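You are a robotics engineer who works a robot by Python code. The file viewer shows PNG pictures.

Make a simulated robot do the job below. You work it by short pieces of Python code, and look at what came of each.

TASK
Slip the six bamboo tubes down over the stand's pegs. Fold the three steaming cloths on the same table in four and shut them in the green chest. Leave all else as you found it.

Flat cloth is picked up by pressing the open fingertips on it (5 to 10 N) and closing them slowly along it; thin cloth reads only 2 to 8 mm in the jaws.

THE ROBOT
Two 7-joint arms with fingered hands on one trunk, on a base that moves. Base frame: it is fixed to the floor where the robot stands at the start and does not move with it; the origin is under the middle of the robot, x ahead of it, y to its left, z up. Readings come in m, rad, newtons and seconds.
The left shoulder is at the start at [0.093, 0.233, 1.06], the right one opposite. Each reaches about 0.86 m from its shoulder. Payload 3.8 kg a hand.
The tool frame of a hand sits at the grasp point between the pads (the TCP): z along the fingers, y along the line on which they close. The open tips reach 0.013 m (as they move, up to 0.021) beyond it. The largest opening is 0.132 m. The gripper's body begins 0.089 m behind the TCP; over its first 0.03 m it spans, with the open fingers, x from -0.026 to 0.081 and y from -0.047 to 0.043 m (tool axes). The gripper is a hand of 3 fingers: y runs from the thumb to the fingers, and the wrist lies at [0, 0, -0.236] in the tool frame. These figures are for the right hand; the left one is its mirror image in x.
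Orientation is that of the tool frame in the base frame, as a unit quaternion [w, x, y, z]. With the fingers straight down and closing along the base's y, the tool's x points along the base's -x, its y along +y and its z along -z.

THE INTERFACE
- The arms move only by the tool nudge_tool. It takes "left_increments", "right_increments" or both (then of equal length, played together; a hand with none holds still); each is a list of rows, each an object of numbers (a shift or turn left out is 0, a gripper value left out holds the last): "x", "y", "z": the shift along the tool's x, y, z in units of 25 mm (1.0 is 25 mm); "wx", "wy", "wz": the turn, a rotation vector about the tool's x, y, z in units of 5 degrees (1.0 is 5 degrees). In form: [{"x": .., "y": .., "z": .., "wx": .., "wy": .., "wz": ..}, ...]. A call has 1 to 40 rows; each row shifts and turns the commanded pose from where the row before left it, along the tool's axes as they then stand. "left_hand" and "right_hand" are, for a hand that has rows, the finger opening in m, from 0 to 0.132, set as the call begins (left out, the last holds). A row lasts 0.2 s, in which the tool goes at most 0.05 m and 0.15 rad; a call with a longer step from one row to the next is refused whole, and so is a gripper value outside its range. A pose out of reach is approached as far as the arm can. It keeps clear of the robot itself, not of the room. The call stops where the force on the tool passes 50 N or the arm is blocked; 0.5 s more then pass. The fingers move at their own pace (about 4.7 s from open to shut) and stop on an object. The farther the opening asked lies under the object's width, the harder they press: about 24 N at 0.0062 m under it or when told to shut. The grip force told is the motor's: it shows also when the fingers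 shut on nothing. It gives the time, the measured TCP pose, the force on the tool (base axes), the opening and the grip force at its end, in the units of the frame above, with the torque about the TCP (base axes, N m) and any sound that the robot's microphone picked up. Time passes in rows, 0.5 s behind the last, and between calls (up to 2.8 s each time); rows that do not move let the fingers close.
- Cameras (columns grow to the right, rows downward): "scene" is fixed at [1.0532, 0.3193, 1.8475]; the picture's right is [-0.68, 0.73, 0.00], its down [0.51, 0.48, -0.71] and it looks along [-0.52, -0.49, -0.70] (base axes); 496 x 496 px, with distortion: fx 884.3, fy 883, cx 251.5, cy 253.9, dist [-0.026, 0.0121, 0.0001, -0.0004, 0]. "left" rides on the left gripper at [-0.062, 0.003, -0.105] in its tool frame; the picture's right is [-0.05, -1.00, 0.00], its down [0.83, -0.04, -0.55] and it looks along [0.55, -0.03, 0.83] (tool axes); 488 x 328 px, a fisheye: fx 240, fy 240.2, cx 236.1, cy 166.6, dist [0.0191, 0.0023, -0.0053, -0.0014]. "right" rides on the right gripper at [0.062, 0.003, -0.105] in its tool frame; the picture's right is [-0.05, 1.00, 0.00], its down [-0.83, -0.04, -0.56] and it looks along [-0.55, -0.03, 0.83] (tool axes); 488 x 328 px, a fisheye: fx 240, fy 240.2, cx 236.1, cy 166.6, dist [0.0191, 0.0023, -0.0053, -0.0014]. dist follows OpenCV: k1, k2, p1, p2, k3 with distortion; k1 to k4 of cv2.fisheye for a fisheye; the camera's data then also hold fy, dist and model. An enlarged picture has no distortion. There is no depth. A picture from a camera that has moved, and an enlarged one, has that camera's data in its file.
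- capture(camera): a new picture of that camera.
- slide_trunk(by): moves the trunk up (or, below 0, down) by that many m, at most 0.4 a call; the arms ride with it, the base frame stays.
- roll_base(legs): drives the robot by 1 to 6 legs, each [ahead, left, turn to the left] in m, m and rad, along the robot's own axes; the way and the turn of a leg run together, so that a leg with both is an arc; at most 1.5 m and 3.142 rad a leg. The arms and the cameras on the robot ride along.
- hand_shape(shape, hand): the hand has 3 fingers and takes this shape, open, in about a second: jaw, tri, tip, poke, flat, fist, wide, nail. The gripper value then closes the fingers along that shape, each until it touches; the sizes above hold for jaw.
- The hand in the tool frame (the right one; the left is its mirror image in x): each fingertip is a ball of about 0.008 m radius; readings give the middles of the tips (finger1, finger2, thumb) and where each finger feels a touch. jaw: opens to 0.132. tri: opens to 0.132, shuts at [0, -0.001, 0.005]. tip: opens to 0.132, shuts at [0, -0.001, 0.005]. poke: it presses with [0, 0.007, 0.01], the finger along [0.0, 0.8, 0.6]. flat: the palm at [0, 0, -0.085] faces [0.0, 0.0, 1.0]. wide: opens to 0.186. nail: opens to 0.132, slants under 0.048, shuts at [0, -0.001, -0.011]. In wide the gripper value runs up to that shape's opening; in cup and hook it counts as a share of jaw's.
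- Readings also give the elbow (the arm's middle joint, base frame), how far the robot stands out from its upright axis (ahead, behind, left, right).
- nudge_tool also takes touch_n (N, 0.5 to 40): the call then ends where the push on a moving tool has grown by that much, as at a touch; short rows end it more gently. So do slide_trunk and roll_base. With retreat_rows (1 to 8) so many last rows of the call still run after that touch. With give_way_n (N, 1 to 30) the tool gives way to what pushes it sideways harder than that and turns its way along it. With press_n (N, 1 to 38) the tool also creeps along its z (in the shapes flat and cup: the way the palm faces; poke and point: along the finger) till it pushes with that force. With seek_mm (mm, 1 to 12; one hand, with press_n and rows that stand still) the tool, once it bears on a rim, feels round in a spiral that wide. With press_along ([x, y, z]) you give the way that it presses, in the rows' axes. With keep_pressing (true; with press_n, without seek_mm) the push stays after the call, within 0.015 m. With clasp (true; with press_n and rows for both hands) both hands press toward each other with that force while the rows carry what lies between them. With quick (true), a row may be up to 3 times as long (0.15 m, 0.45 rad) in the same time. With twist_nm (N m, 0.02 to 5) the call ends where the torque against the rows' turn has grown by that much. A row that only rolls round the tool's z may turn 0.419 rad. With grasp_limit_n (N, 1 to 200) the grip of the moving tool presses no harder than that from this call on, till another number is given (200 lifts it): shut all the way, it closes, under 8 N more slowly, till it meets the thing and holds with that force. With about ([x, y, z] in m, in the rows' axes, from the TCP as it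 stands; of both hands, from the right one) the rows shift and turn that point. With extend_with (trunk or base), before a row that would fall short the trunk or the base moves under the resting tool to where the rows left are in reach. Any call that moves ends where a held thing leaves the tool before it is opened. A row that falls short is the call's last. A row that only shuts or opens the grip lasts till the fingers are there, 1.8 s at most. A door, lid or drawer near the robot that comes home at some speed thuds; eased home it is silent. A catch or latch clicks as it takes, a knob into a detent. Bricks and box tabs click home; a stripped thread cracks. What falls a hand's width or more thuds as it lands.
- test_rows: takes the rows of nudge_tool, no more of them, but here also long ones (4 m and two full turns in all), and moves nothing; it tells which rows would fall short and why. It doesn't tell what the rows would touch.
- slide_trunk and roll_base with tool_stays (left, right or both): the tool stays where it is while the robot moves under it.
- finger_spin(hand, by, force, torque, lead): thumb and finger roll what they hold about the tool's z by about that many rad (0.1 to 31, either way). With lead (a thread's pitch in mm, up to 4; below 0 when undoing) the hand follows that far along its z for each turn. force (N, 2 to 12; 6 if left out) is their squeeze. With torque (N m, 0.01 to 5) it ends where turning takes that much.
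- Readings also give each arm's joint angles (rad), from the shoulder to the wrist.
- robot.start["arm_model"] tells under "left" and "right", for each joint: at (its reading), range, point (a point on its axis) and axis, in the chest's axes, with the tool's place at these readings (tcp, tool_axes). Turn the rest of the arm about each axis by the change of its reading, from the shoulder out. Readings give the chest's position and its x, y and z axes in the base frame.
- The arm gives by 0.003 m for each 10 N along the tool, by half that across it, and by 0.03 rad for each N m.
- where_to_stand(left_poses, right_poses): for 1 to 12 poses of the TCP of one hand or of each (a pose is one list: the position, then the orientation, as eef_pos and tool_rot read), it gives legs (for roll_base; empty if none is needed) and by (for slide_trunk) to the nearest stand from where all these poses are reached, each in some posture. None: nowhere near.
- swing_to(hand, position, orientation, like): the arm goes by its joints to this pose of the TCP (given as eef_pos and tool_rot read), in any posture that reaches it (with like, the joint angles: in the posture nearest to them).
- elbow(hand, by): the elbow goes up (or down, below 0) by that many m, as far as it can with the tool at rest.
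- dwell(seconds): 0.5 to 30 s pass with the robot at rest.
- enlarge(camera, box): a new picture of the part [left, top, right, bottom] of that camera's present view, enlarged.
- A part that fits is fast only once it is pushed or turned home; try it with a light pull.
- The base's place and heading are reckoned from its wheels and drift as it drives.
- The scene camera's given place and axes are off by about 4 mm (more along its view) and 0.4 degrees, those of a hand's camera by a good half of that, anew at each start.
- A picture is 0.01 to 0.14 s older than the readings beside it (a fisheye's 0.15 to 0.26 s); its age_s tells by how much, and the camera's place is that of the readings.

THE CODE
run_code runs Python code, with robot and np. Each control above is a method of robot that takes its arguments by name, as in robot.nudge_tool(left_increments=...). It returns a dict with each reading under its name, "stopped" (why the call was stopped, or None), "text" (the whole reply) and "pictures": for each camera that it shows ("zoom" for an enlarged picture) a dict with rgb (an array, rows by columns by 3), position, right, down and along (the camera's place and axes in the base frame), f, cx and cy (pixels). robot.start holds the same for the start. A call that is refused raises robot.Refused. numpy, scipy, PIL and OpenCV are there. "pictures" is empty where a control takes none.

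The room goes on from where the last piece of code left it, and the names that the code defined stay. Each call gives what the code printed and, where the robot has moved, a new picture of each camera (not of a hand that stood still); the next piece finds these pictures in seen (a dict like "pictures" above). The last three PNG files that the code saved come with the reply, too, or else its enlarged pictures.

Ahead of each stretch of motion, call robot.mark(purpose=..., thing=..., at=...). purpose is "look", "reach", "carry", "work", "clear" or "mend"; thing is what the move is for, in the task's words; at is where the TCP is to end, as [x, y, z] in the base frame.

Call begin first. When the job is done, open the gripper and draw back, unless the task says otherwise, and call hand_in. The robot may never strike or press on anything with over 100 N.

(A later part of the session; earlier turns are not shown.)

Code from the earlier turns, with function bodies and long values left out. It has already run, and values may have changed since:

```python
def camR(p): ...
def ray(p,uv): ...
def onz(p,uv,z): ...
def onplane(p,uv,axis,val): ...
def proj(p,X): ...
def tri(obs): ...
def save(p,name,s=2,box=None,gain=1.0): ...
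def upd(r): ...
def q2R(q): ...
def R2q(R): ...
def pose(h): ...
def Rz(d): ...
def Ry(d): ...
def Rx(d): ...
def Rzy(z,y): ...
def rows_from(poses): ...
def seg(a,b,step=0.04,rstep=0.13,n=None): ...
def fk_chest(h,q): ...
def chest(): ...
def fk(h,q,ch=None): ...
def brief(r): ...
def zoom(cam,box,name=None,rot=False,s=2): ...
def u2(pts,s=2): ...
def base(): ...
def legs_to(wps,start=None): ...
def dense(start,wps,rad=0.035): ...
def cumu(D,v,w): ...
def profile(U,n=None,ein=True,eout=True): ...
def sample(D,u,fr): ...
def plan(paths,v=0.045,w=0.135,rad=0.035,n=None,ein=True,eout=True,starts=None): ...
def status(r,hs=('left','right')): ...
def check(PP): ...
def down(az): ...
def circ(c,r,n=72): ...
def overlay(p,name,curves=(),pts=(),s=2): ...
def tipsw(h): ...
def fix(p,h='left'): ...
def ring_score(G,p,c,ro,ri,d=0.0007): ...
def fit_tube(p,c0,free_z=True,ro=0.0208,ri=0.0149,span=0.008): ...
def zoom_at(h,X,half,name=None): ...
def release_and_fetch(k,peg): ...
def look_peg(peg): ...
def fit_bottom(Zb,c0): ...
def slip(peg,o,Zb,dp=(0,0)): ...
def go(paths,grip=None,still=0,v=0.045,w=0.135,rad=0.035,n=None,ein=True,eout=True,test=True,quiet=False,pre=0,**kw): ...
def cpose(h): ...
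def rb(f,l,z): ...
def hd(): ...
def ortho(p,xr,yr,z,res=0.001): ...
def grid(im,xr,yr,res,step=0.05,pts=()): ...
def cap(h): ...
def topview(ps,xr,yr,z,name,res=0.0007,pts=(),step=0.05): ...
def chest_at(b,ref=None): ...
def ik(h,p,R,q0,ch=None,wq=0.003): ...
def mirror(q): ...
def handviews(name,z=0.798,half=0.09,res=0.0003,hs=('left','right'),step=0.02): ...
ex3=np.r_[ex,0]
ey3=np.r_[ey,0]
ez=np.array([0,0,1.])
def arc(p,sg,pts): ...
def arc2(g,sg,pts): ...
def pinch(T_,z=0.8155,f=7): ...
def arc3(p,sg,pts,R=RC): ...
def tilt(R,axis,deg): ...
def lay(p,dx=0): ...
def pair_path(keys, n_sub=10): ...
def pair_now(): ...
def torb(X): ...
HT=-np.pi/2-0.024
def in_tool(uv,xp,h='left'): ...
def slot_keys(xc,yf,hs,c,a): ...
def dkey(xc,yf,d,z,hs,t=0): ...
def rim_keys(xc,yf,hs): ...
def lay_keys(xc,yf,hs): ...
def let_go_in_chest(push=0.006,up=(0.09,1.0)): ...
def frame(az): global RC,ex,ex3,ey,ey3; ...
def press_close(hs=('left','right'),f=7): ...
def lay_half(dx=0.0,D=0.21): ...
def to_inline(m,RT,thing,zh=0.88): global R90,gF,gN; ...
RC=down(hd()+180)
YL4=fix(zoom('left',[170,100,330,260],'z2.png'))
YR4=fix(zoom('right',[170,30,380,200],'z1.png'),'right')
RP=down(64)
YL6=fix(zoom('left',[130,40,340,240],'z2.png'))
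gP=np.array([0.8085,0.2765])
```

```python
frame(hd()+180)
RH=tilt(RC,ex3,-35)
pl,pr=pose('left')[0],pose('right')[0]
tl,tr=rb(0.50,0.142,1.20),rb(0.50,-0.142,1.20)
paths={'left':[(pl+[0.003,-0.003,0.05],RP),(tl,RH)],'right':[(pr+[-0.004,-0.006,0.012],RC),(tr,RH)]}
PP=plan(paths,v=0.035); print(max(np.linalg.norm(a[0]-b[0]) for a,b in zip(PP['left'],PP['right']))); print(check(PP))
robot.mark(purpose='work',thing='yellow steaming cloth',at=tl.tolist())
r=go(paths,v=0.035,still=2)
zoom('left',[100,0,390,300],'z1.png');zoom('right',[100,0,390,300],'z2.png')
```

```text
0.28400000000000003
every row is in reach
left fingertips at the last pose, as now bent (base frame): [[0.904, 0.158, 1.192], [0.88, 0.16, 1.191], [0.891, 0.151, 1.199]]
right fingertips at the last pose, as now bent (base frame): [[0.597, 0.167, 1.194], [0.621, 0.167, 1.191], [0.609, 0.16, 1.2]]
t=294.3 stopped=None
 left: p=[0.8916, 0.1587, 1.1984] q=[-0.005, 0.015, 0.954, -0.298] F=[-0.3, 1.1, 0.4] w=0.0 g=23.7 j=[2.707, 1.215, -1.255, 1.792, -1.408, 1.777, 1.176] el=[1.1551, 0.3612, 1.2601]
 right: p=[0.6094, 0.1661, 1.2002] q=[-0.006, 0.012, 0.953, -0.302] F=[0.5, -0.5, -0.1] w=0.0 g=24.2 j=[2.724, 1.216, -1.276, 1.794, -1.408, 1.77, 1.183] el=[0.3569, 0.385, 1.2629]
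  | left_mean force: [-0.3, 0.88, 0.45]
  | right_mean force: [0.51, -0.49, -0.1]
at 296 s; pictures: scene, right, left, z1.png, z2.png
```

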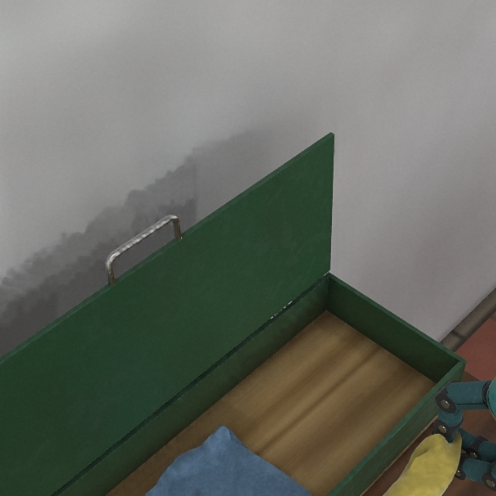

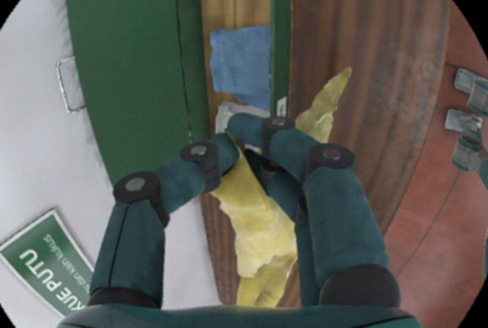

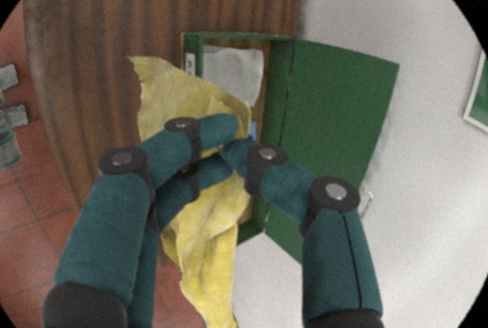

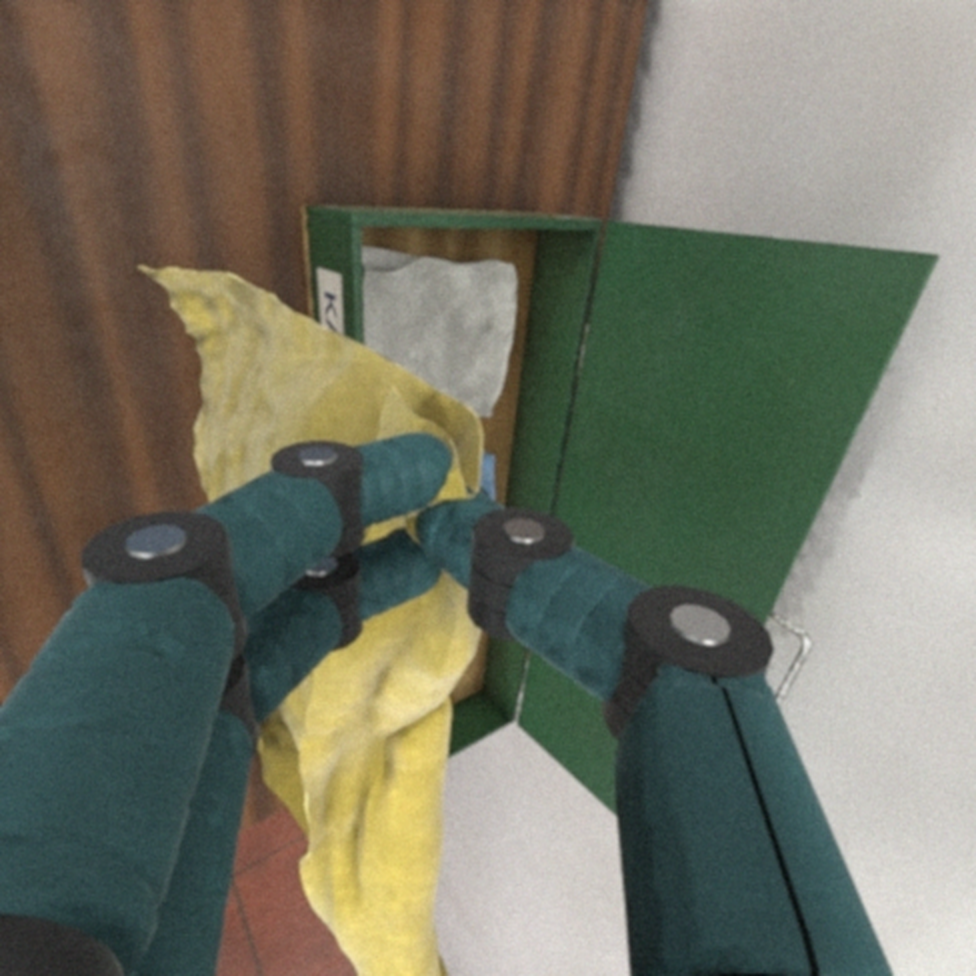

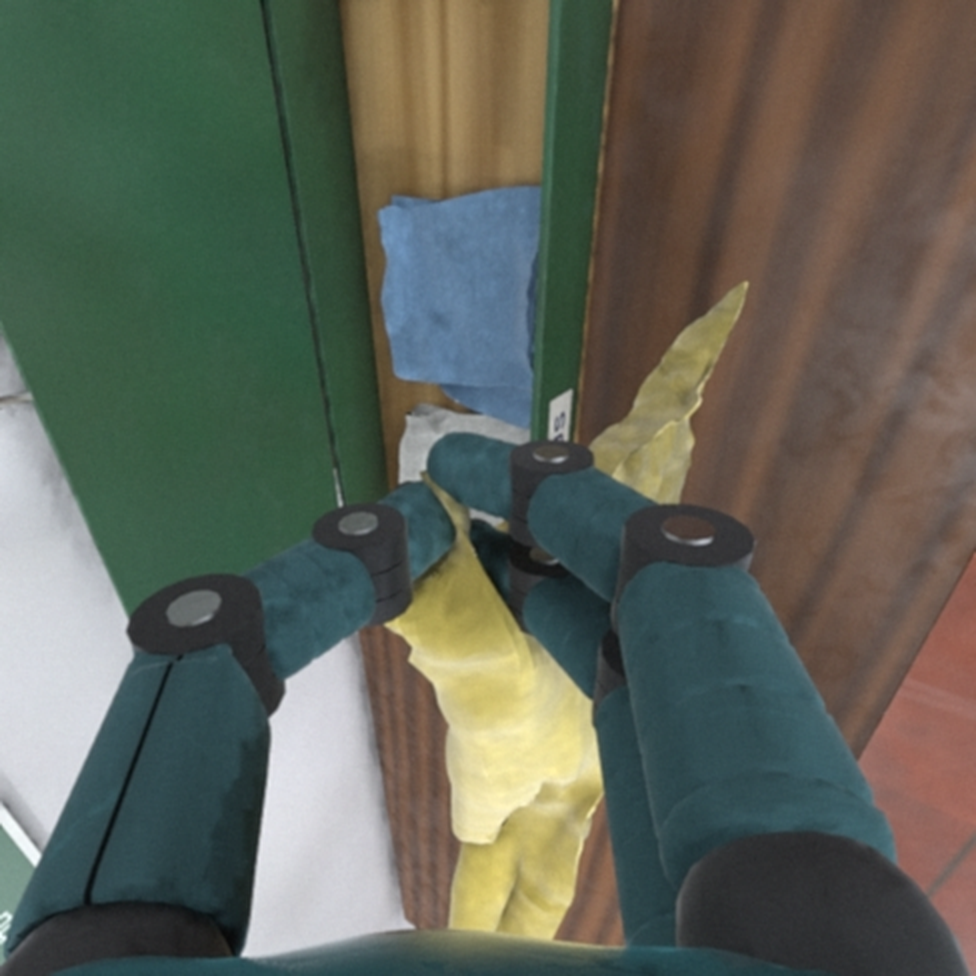

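```python
robot.mark(purpose='carry',thing='yellow steaming cloth',at=[1.40,-0.15,1.18])
L=legs_to([(1.25,0.61,HT)]); print(L)
r=upd(robot.roll_base(legs=L)); print(r['stopped'],base())
c,a,hs=pair_now(); aa=hd()+90
keys=[(c,aa,hs,-35),(rb(0.755,0,1.18),aa,0.152,-45)]
print(check(plan(pair_path(keys+[(rb(0.72,0,1.13),aa,0.152,-43),(rb(0.45,0,0.875),aa,0.152,-12),(rb(0.40,0,0.835),aa,0.152,-3),(rb(0.345,0,0.825),aa,0.152,0)]))))
r=go(pair_path(keys),v=0.03,still=2)
zoom('left',[100,0,390,300],'z1.png');zoom('right',[100,0,390,300],'z2.png')
```

```text
[[0.0397, 0.4871, 0.0032]]
None [ 1.2528  0.6084 -1.591 ]
every row is in reach
left fingertips at the last pose, as now bent (base frame): [[1.41, 0.265, 0.82], [1.386, 0.266, 0.82], [1.398, 0.256, 0.822]]
right fingertips at the last pose, as now bent (base frame): [[1.082, 0.271, 0.82], [1.106, 0.272, 0.818], [1.094, 0.262, 0.821]]
t=304.9 stopped=None
 left: p=[1.3898, -0.1494, 1.1802] q=[-0.005, 0.01, 0.923, -0.384] F=[-0.8, 1.3, 0.4] w=0.0 g=24.0 j=[2.494, 0.869, -1.358, 0.958, -1.754, 1.356, 0.648] el=[1.5509, 0.238, 1.2178]
 right: p=[1.0852, -0.143, 1.1804] q=[-0.005, 0.008, 0.924, -0.382] F=[1.2, -0.4, 0.2] w=0.0 g=24.3 j=[2.505, 0.866, -1.375, 0.951, -1.745, 1.361, 0.651] el=[0.94, 0.2498, 1.221]
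  | left_mean force: [-1.13, 1.06, 0.73]
  | right_mean force: [1.19, -0.74, 0.11]
at 306 s; pictures: scene, right, left, z1.png, z2.png
```

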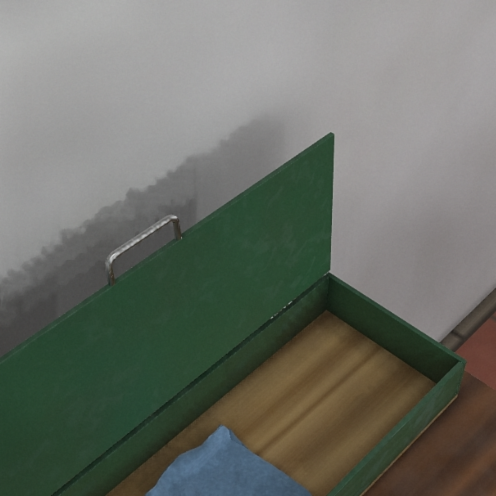

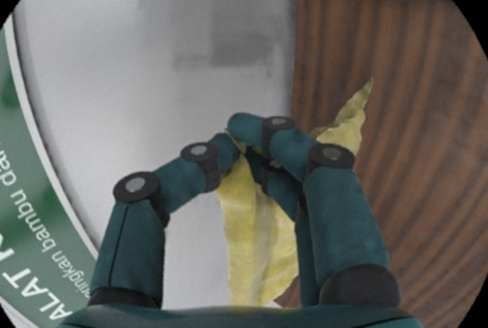

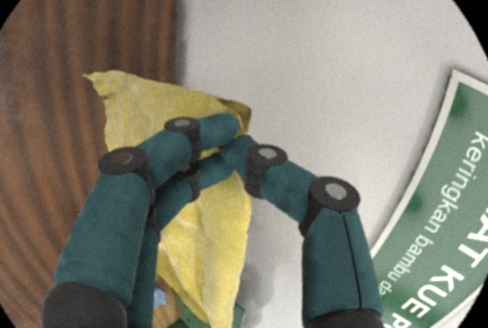

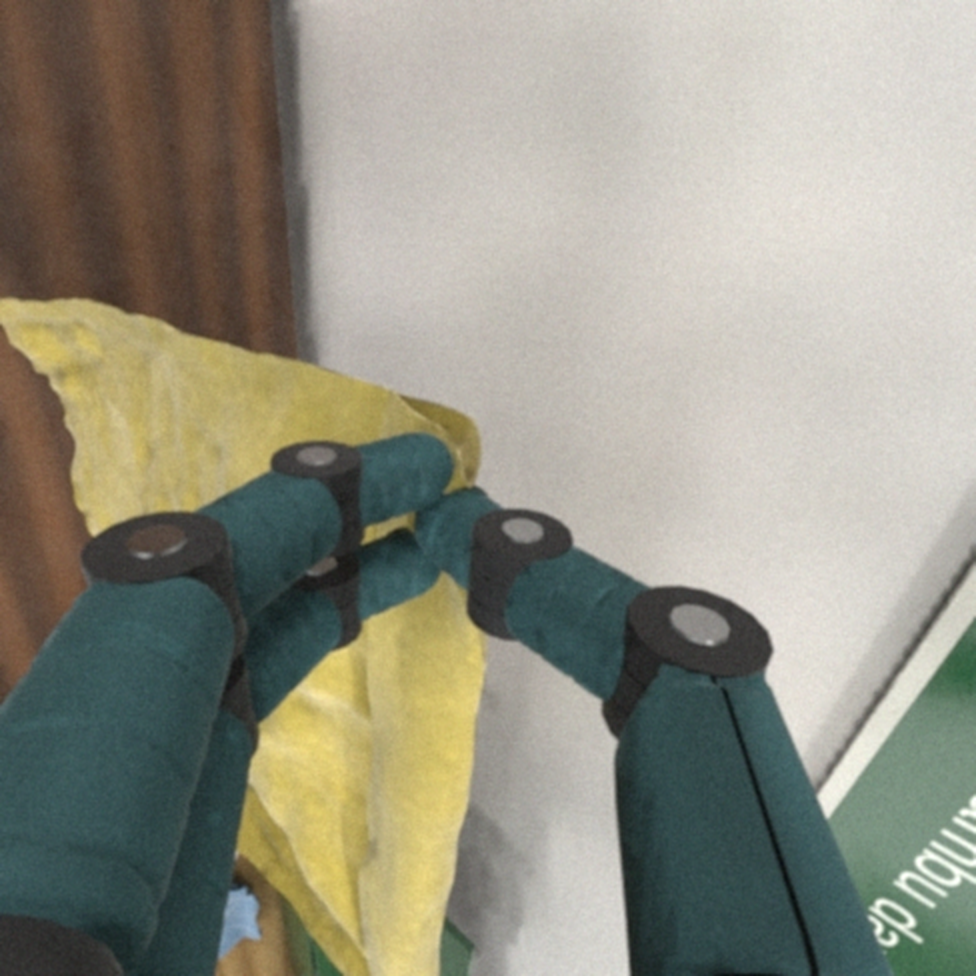

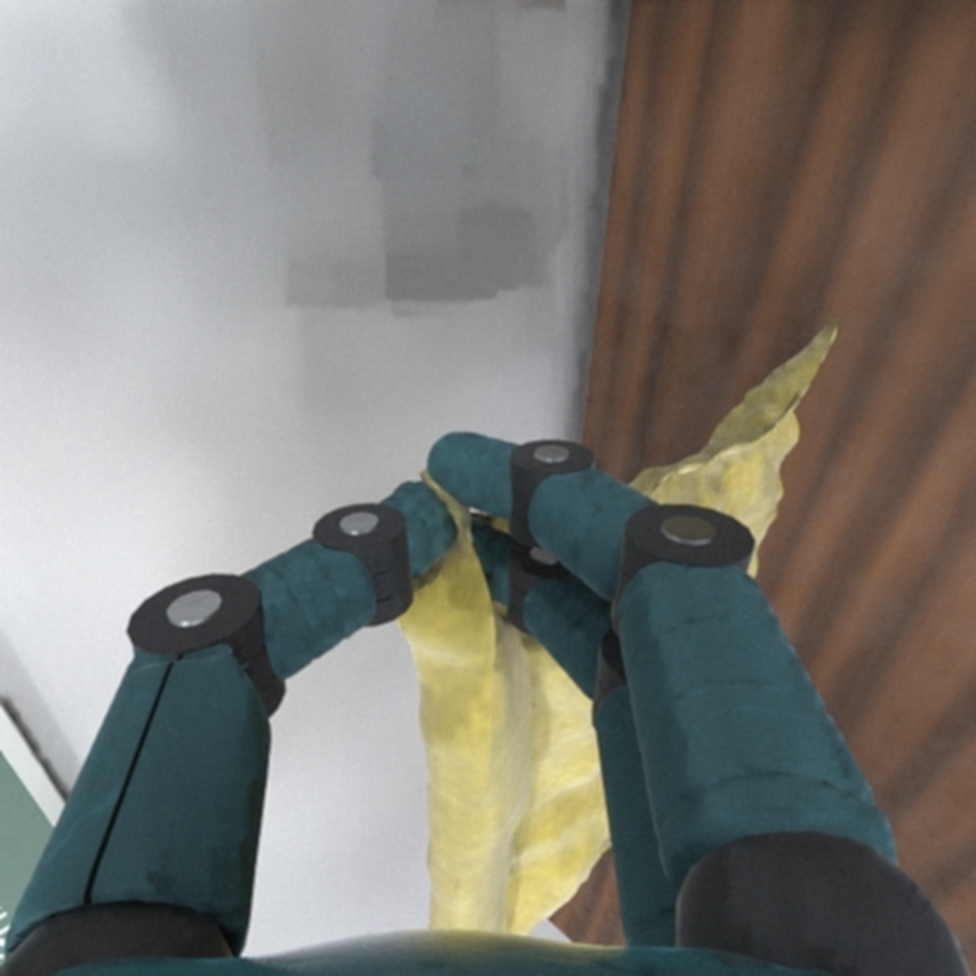

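```python
import inspect
print(pose('left'),pose('right'),base())
```

```text
(array([ 1.3898, -0.1494,  1.1802]), array([[-0.9997,  0.0146, -0.0169],
       [ 0.0223,  0.7047, -0.7091],
       [ 0.0016, -0.7093, -0.7049]])) (array([ 1.0852, -0.143 ,  1.1804]), array([[-0.9998,  0.011 , -0.0154],
       [ 0.0186,  0.708 , -0.706 ],
       [ 0.0031, -0.7062, -0.708 ]])) [ 1.2529  0.6084 -1.591 ]
at 306 s; pictures: none, as the robot has not moved
```

```python
c,a,hs=pair_now(); aa=hd()+90
print(c,a,hs,aa)
keys=[(c,aa,hs,-45),(rb(0.72,0,1.13),aa,0.152,-43),(rb(0.45,0,0.875),aa,0.152,-12),(rb(0.40,0,0.835),aa,0.152,-3),(rb(0.345,0,0.825),aa,0.152,0)]
print([k[0] for k in keys])
robot.mark(purpose='work',thing='yellow steaming cloth',at=[*map(float,keys[-1][0])])
r=go(pair_path(keys),v=0.025,still=1)
```

```text
[ 1.2375 -0.1462  1.1803] -1.2036738082227063 0.15233364697268953 -1.1575852053139783
[array([ 1.2375, -0.1462,  1.1803]), array([ 1.2384, -0.1115,  1.13  ]), array([1.2438, 0.1585, 0.875 ]), array([1.2448, 0.2085, 0.835 ]), array([1.2459, 0.2635, 0.825 ])]
t=312.5 stopped=None
 left: p=[1.3977, 0.2619, 0.8257] q=[0.0, 0.007, 1.0, 0.001] F=[0.2, -0.1, 0.4] w=0.0 g=24.5 j=[2.091, 1.286, -1.508, 2.452, -1.496, 1.351, 1.616] el=[1.69, 0.274, 1.125]
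 right: p=[1.0959, 0.2661, 0.8234] q=[0.002, 0.012, 1.0, 0.0] F=[0.3, -0.3, 0.5] w=0.0 g=24.0 j=[2.091, 1.271, -1.515, 2.445, -1.506, 1.342, 1.628] el=[0.804, 0.286, 1.124]
at 313 s; pictures: scene, right, left
```

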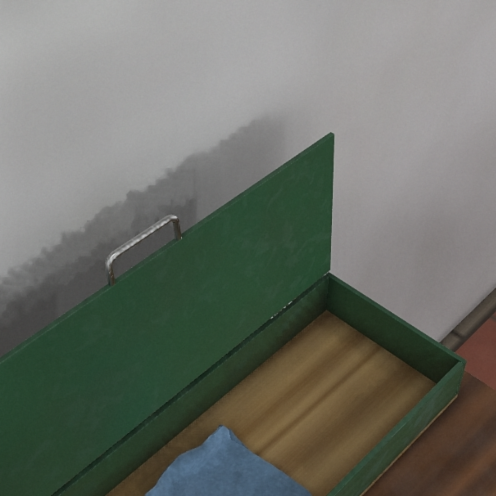

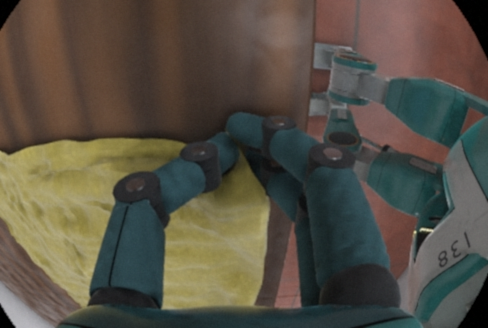

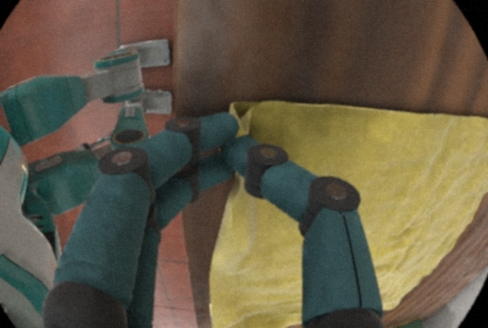

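```python
L=cap('left'); Rr=cap('right')
topview([L,Rr],(0.98,1.52),(-0.2,0.36),0.803,'t1.png',res=0.001)
```

```text
at 313 s; pictures: t1.png
```

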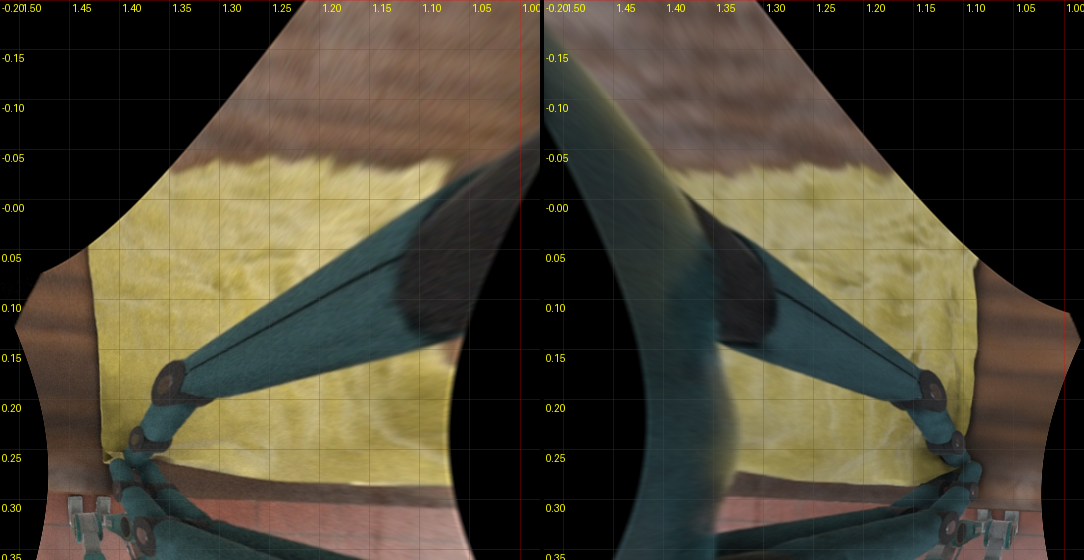

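```python
z1=zoom('left',(300,90,488,328),'z1.png')
z2=zoom('right',(0,120,200,328),'z2.png')
z3=zoom('left',(170,80,340,328),'z3.png')
```

```text
at 313 s; pictures: z1.png, z2.png, z3.png
```

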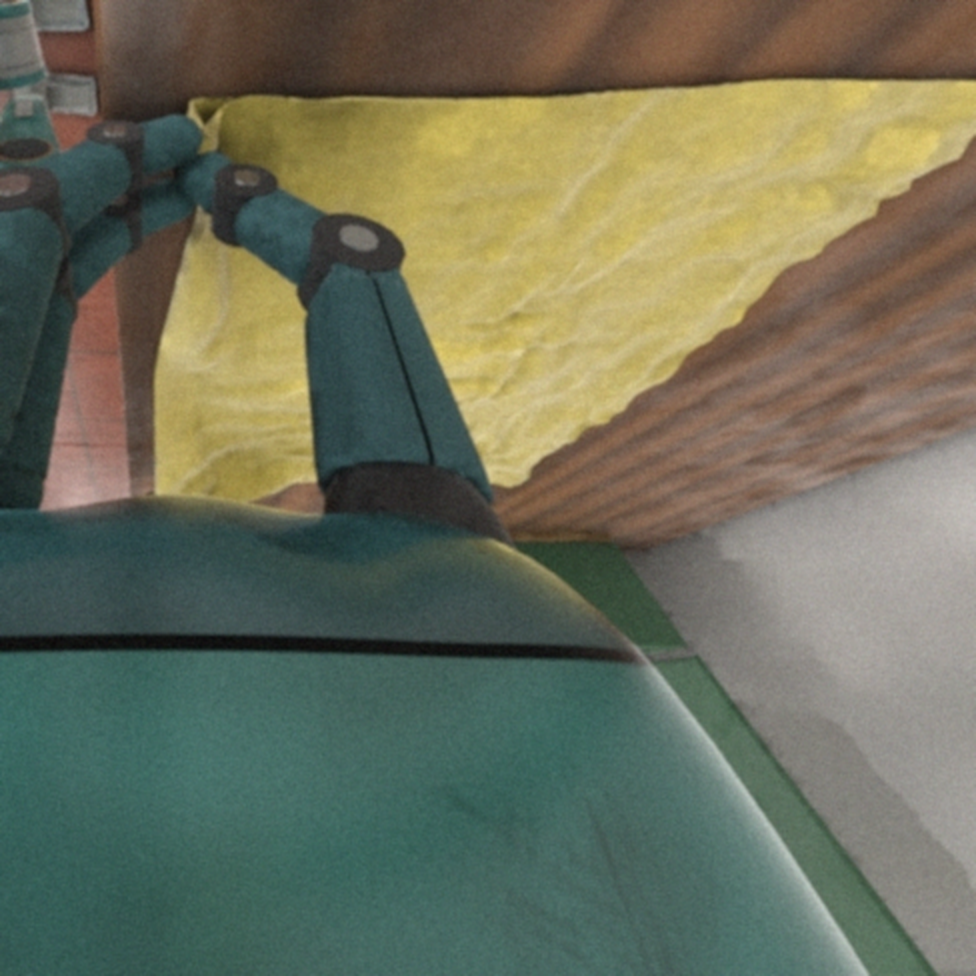

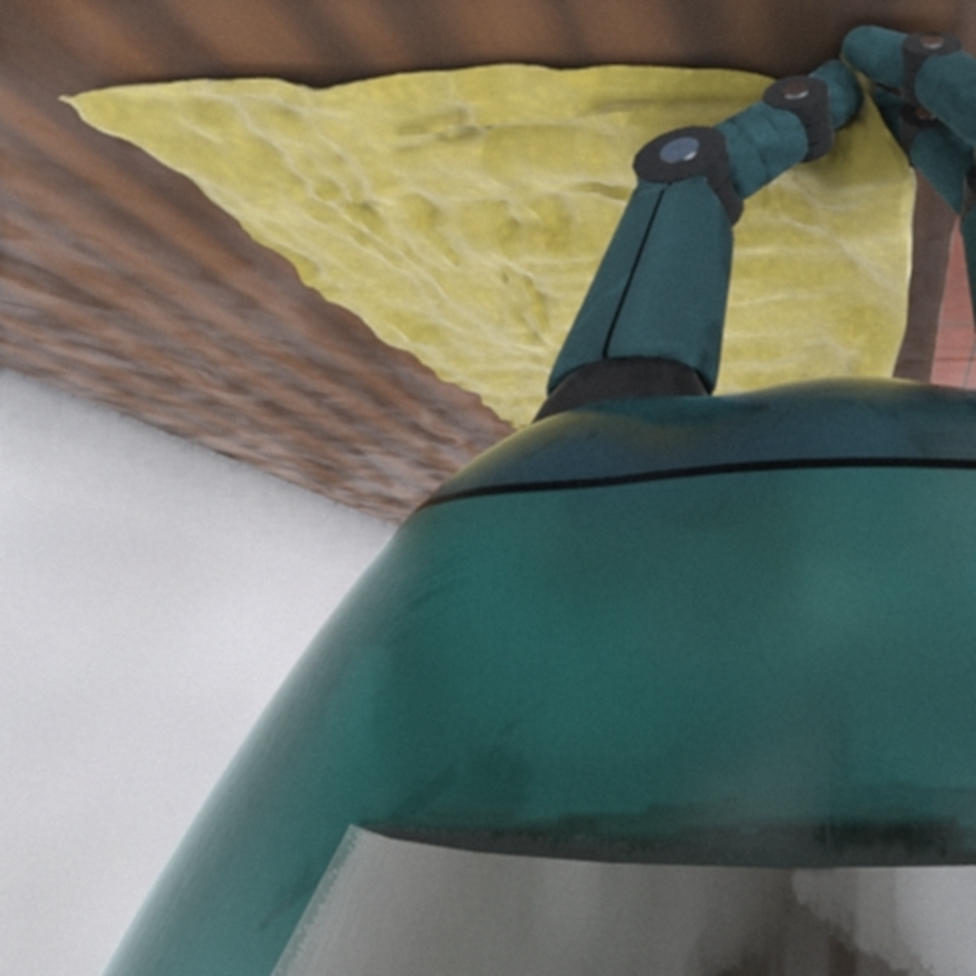

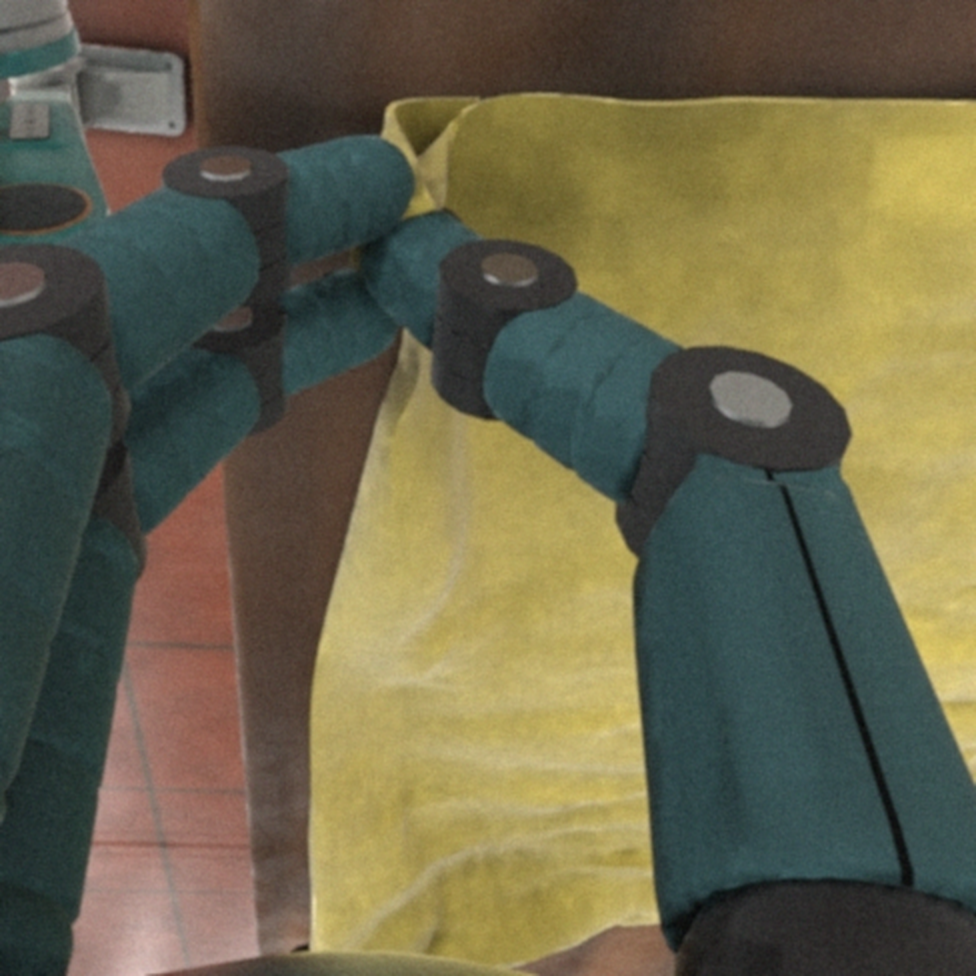

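```python
z1f=fix(z1,'left'); z2f=fix(z2,'right'); z3f=fix(z3,'left')
print('right cam',np.round(onz(z2f,u2([(60,97),(200,80),(320,88),(520,66),(700,68),(200,190),(300,280),(420,365),(520,425),(912,180),(895,378)]),0.803),3))
print('left cam',np.round(onz(z1f,u2([(195,100),(500,97),(800,82),(970,82),(970,145),(870,215),(740,320),(620,410),(525,483),(157,380),(157,490)]),0.803),3))
topview([z1f,z2f],(0.98,1.52),(-0.2,0.36),0.803,'t1.png',res=0.0008)
```

```text
right cam [[ 1.087 -0.027  0.803]
 [ 1.085  0.031  0.803]
 [ 1.091  0.071  0.803]
 [ 1.088  0.149  0.803]
 [ 1.094  0.211  0.803]
 [ 1.135 -0.022  0.803]
 [ 1.198 -0.034  0.803]
 [ 1.29  -0.034  0.803]
 [ 1.388 -0.022  0.803]
 [ 1.152  0.285  0.803]
 [ 1.331  0.273  0.803]]
left cam [[ 1.417  0.261  0.803]
 [ 1.422  0.152  0.803]
 [ 1.431  0.051  0.803]
 [ 1.433 -0.008  0.803]
 [ 1.41  -0.037  0.803]
 [ 1.377 -0.034  0.803]
 [ 1.306 -0.039  0.803]
 [ 1.209 -0.04   0.803]
 [ 1.081 -0.043  0.803]
 [ 1.235  0.279  0.803]
 [ 1.052  0.284  0.803]]
at 313 s; pictures: t1.png
```

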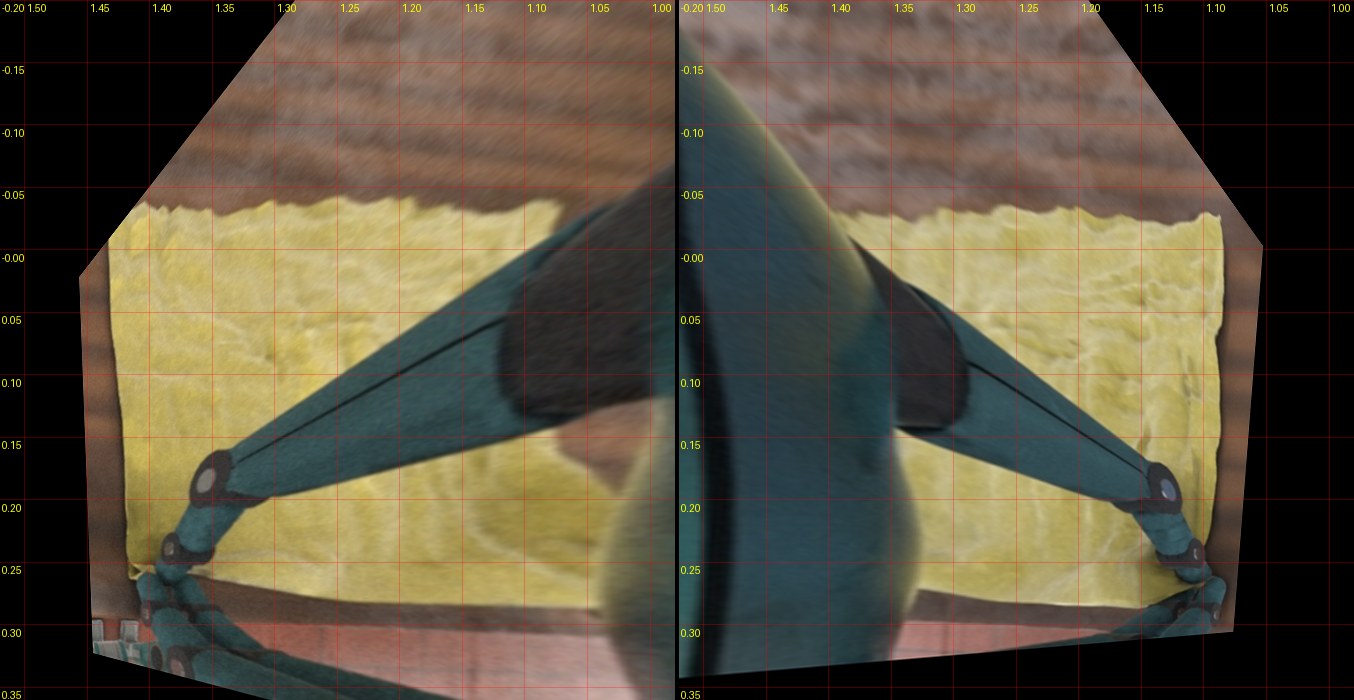

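```python
frame(89)
pl,Rl=pose('left'); pr,Rr_=pose('right')
robot.mark(purpose='clear',thing='yellow steaming cloth',at=[float(pl[0]),float(pl[1]+0.018),0.83])
go({'left':[(pl+0.018*ey3+0.002*ez,RC)],'right':[(pr+0.018*ey3+0.002*ez,RC)]},grip={'left':0.045,'right':0.045},n=5,ein=False,eout=False)
pl,Rl=pose('left'); pr,Rr_=pose('right')
robot.mark(purpose='reach',thing='yellow steaming cloth',at=[1.40,0.148,0.816])
r=go({'left':[(pl+0.005*ey3+0.05*ez,RC),(np.array([1.405,0.15,0.95]),RC)],'right':[(pr+0.005*ey3+0.05*ez,RC),(np.array([1.11,0.15,0.95]),RC)]},v=0.035,rad=0.02,still=1)
L=cap('left'); Rr=cap('right')
topview([L,Rr],(1.0,1.52),(-0.12,0.36),0.803,'t1.png',res=0.0007)
```

```text
t=314.0 stopped=None
 left: p=[1.3981, 0.2793, 0.8272] q=[0.0, 0.011, 1.0, 0.001] F=[0.3, 0.3, 0.0] w=0.0449 g=0.0 j=[2.093, 1.288, -1.497, 2.51, -1.499, 1.353, 1.665] el=[1.6902, 0.2739, 1.126]
 right: p=[1.0964, 0.2839, 0.826] q=[0.002, 0.008, 1.0, -0.001] F=[0.2, -0.4, 0.4] w=0.0451 g=0.0 j=[2.096, 1.274, -1.503, 2.506, -1.508, 1.346, 1.681] el=[0.8029, 0.2871, 1.1259]
t=316.0 stopped=None
 left: p=[1.4055, 0.1503, 0.9505] q=[0.003, 0.008, 1.0, 0.0] F=[0.1, 0.3, 0.1] w=0.0449 g=0.1 j=[2.075, 1.225, -1.126, 1.967, -1.283, 1.742, 1.257] el=[1.675, 0.2631, 1.1291]
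 right: p=[1.1109, 0.1498, 0.9503] q=[-0.004, 0.01, 1.0, 0.002] F=[0.5, -0.5, 0.2] w=0.0451 g=0.0 j=[2.302, 1.169, -1.414, 1.918, -1.211, 1.593, 1.255] el=[0.841, 0.273, 1.1721]
at 316 s; pictures: scene, right, left, t1.png
```

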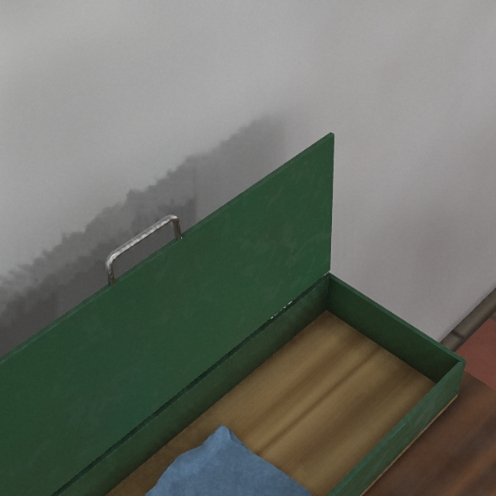

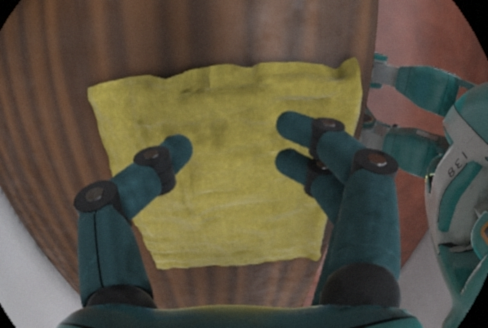

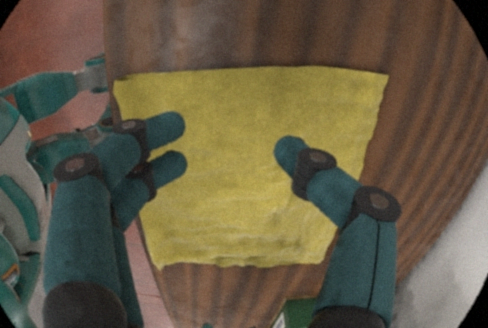

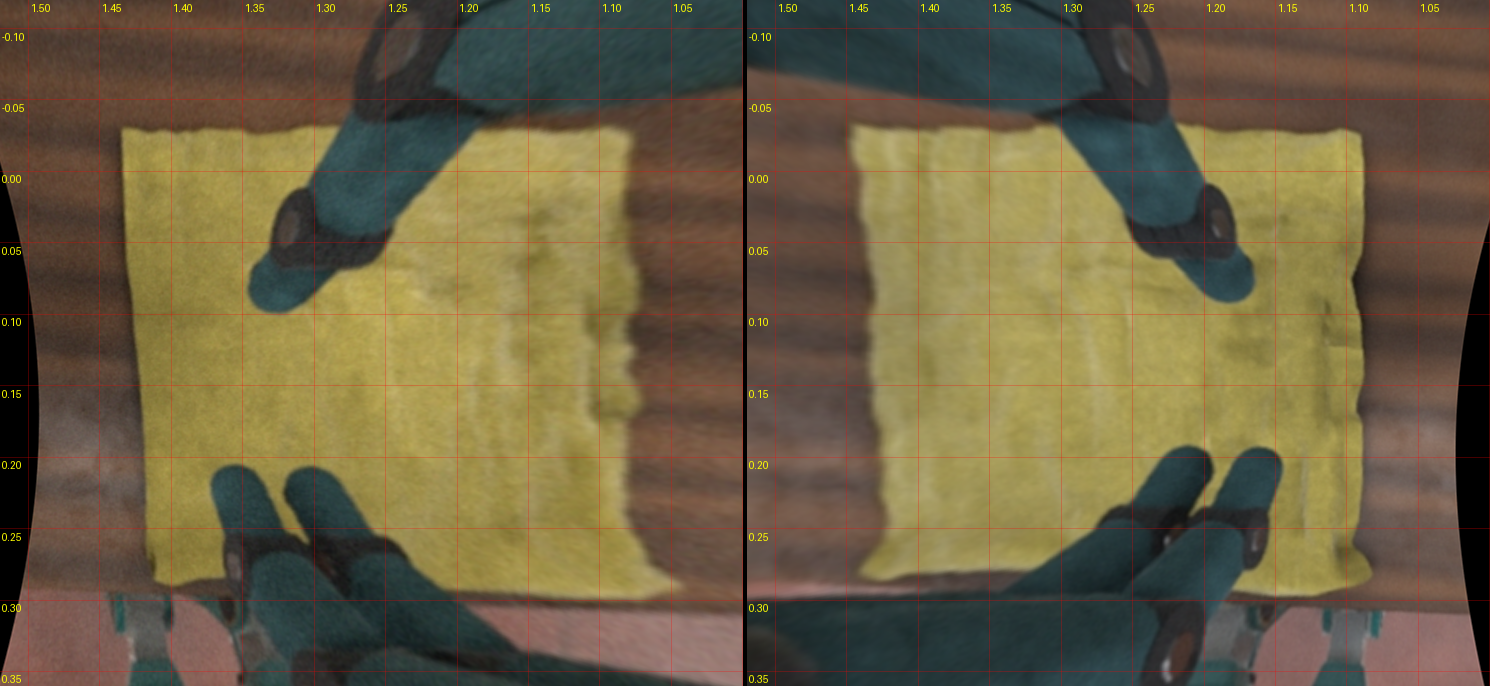

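```python
z1=zoom('left',(90,50,190,150),'z1.png')
z2=zoom('right',(240,40,380,180),'z2.png')
z3=zoom('left',(140,180,360,300),'z3.png')
```

```text
at 316 s; pictures: z1.png, z2.png, z3.png
```

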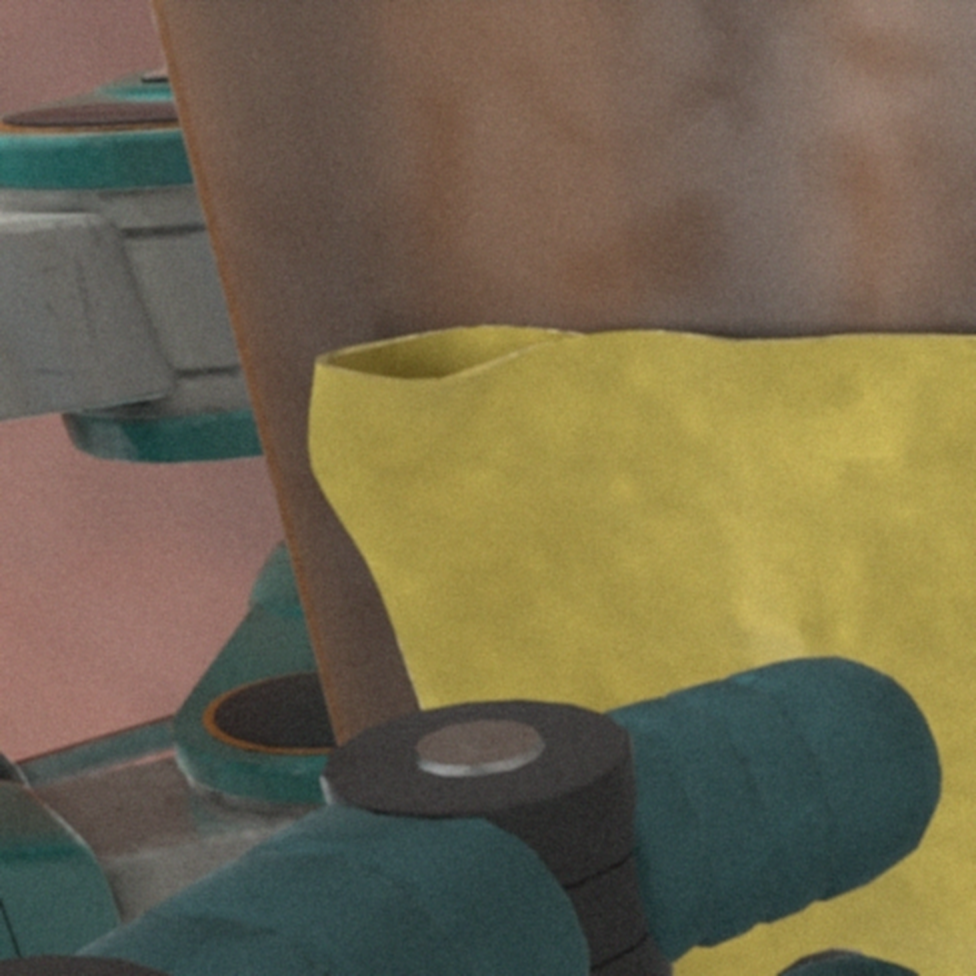

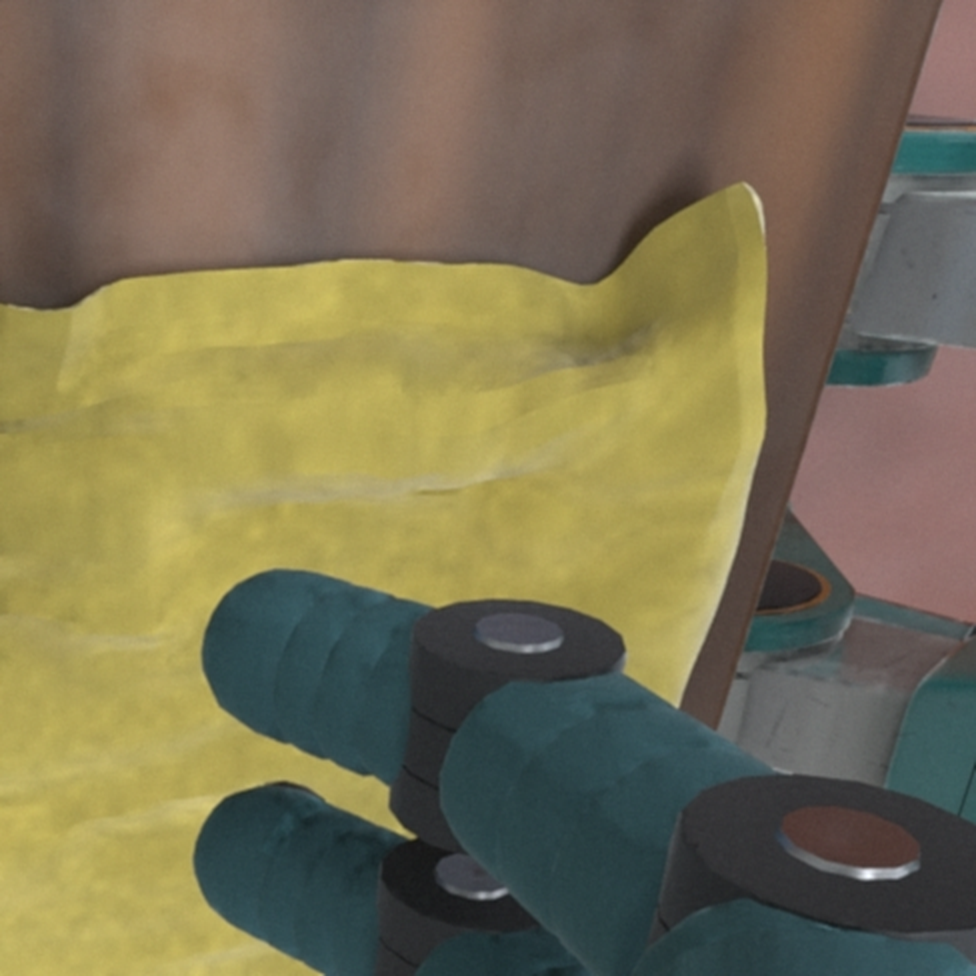

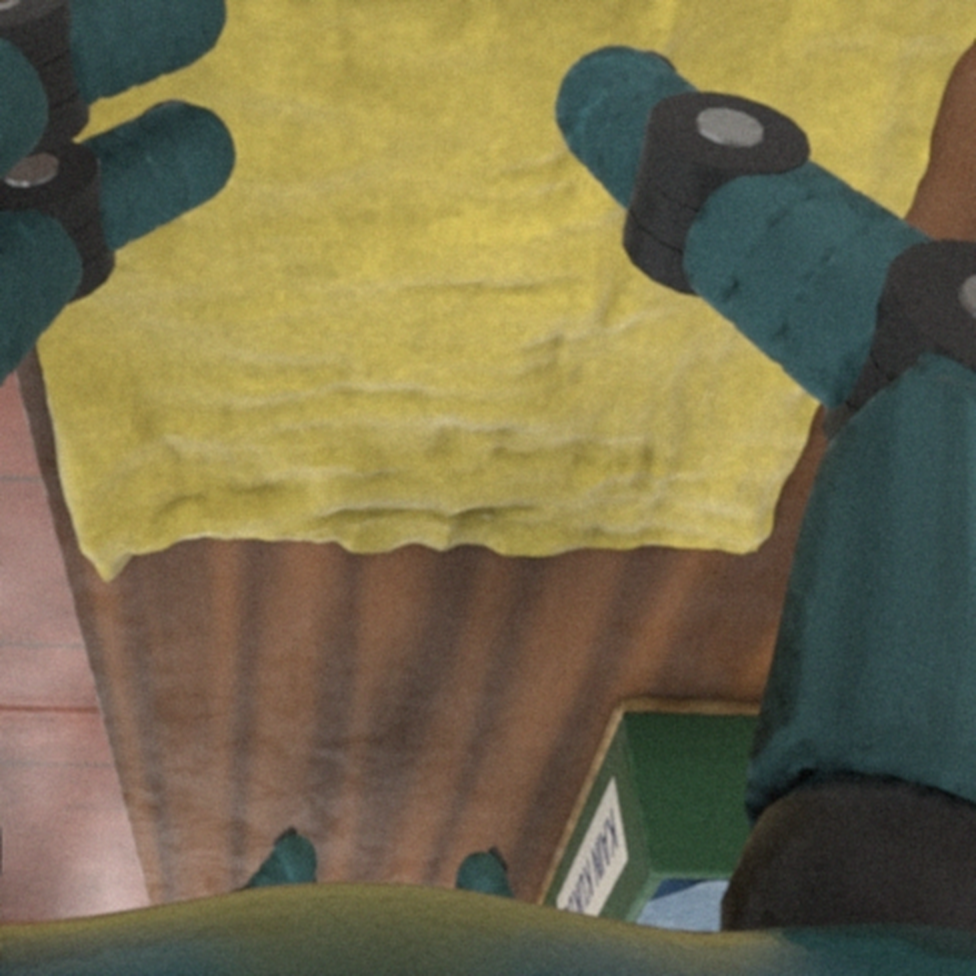

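```python
frame(90.4)
gL=np.array([1.397,0.149,0.817]); gR=np.array([1.112,0.152,0.817])
robot.mark(purpose='reach',thing='yellow steaming cloth',at=[*map(float,gL)])
r=go({'left':[(gL+0.04*ez,RC),(gL,RC)],'right':[(gR+0.04*ez,RC),(gR,RC)]},v=0.028,rad=0.015)
robot.mark(purpose='work',thing='yellow steaming cloth',at=[*map(float,gL)])
r=press_close()
```

```text
t=317.9 stopped=None
 left: p=[1.3963, 0.1486, 0.8169] q=[0.0, -0.004, 1.0, -0.002] F=[0.4, 0.4, 0.0] w=0.0449 g=0.1 j=[1.854, 1.169, -1.255, 2.042, -1.548, 1.517, 1.323] el=[1.676, 0.254, 1.0681]
 right: p=[1.1125, 0.1512, 0.8167] q=[0.0, -0.006, 1.0, -0.003] F=[0.6, -0.6, 1.2] w=0.045 g=0.0 j=[2.087, 1.127, -1.539, 2.014, -1.47, 1.353, 1.299] el=[0.838, 0.2561, 1.1141]
pressed [([1.3961, 0.1493, 0.814], [0.7, 0.3, 4.8]), ([1.1125, 0.1518, 0.8162], [0.3, 0.1, 6.0])]
t=321.6 stopped=None
 left: p=[1.3956, 0.1487, 0.8134] q=[0.0, -0.004, 1.0, -0.003] F=[-0.7, 0.9, 4.9] w=0.0 g=24.2 j=[1.847, 1.166, -1.257, 2.042, -1.557, 1.511, 1.325] el=[1.676, 0.253, 1.0659]
 right: p=[1.1124, 0.1514, 0.8161] q=[0.001, -0.006, 1.0, -0.004] F=[0.6, 0.3, 3.9] w=0.0 g=24.1 j=[2.086, 1.127, -1.538, 2.014, -1.473, 1.351, 1.299] el=[0.838, 0.2562, 1.1129]
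at 322 s; pictures: scene, right, left
```

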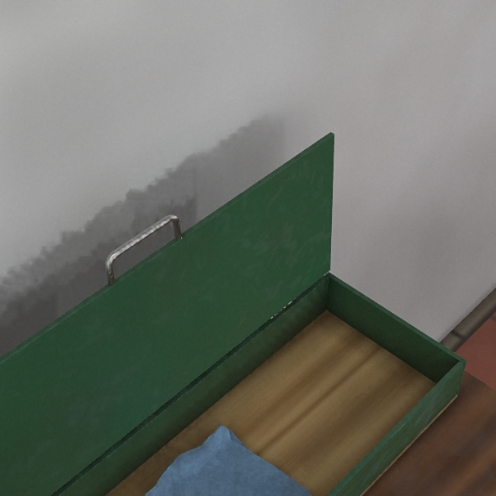

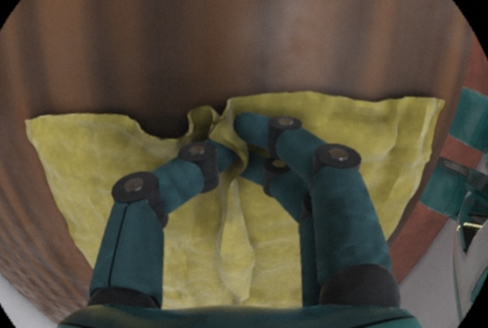

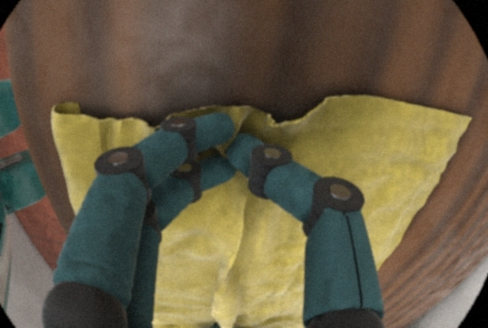

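```python
pl,pr=pose('left')[0],pose('right')[0]
print(pl,pr,base())
pts=[(0.003,0.04,0.002),(0.06,0.16,0.002),(0.112,0.198,0.002)]
pl0=np.r_[pl[:2],0.8145]; pr0=np.r_[pr[:2],0.8145]
robot.mark(purpose='work',thing='yellow steaming cloth',at=[float(pl[0]),float(pl[1]+0.112),1.012])
r=go({'left':arc3(pl0,1,pts,RC),'right':arc3(pr0,-1,pts,RC)},v=0.026,rad=0.02,still=2)
```

```text
[1.3956 0.1487 0.8134] [1.1124 0.1514 0.8161] [ 1.2529  0.6083 -1.591 ]
t=324.7 stopped=None
 left: p=[1.3949, 0.2596, 1.0102] q=[0.0, -0.004, 1.0, 0.002] F=[0.2, 0.1, -0.2] w=0.0 g=24.1 j=[2.222, 1.285, -0.997, 2.229, -1.002, 1.784, 1.583] el=[1.6829, 0.283, 1.1677]
 right: p=[1.1135, 0.2636, 1.0107] q=[0.0, -0.004, 1.0, 0.003] F=[0.5, -0.4, 0.3] w=0.0 g=23.8 j=[2.45, 1.279, -1.276, 2.211, -0.972, 1.646, 1.489] el=[0.8199, 0.3088, 1.208]
  | left_mean force: [0.1, 0.1, -0.02]
  | right_mean force: [0.49, -0.32, 0.18]
at 325 s; pictures: scene, right, left
```

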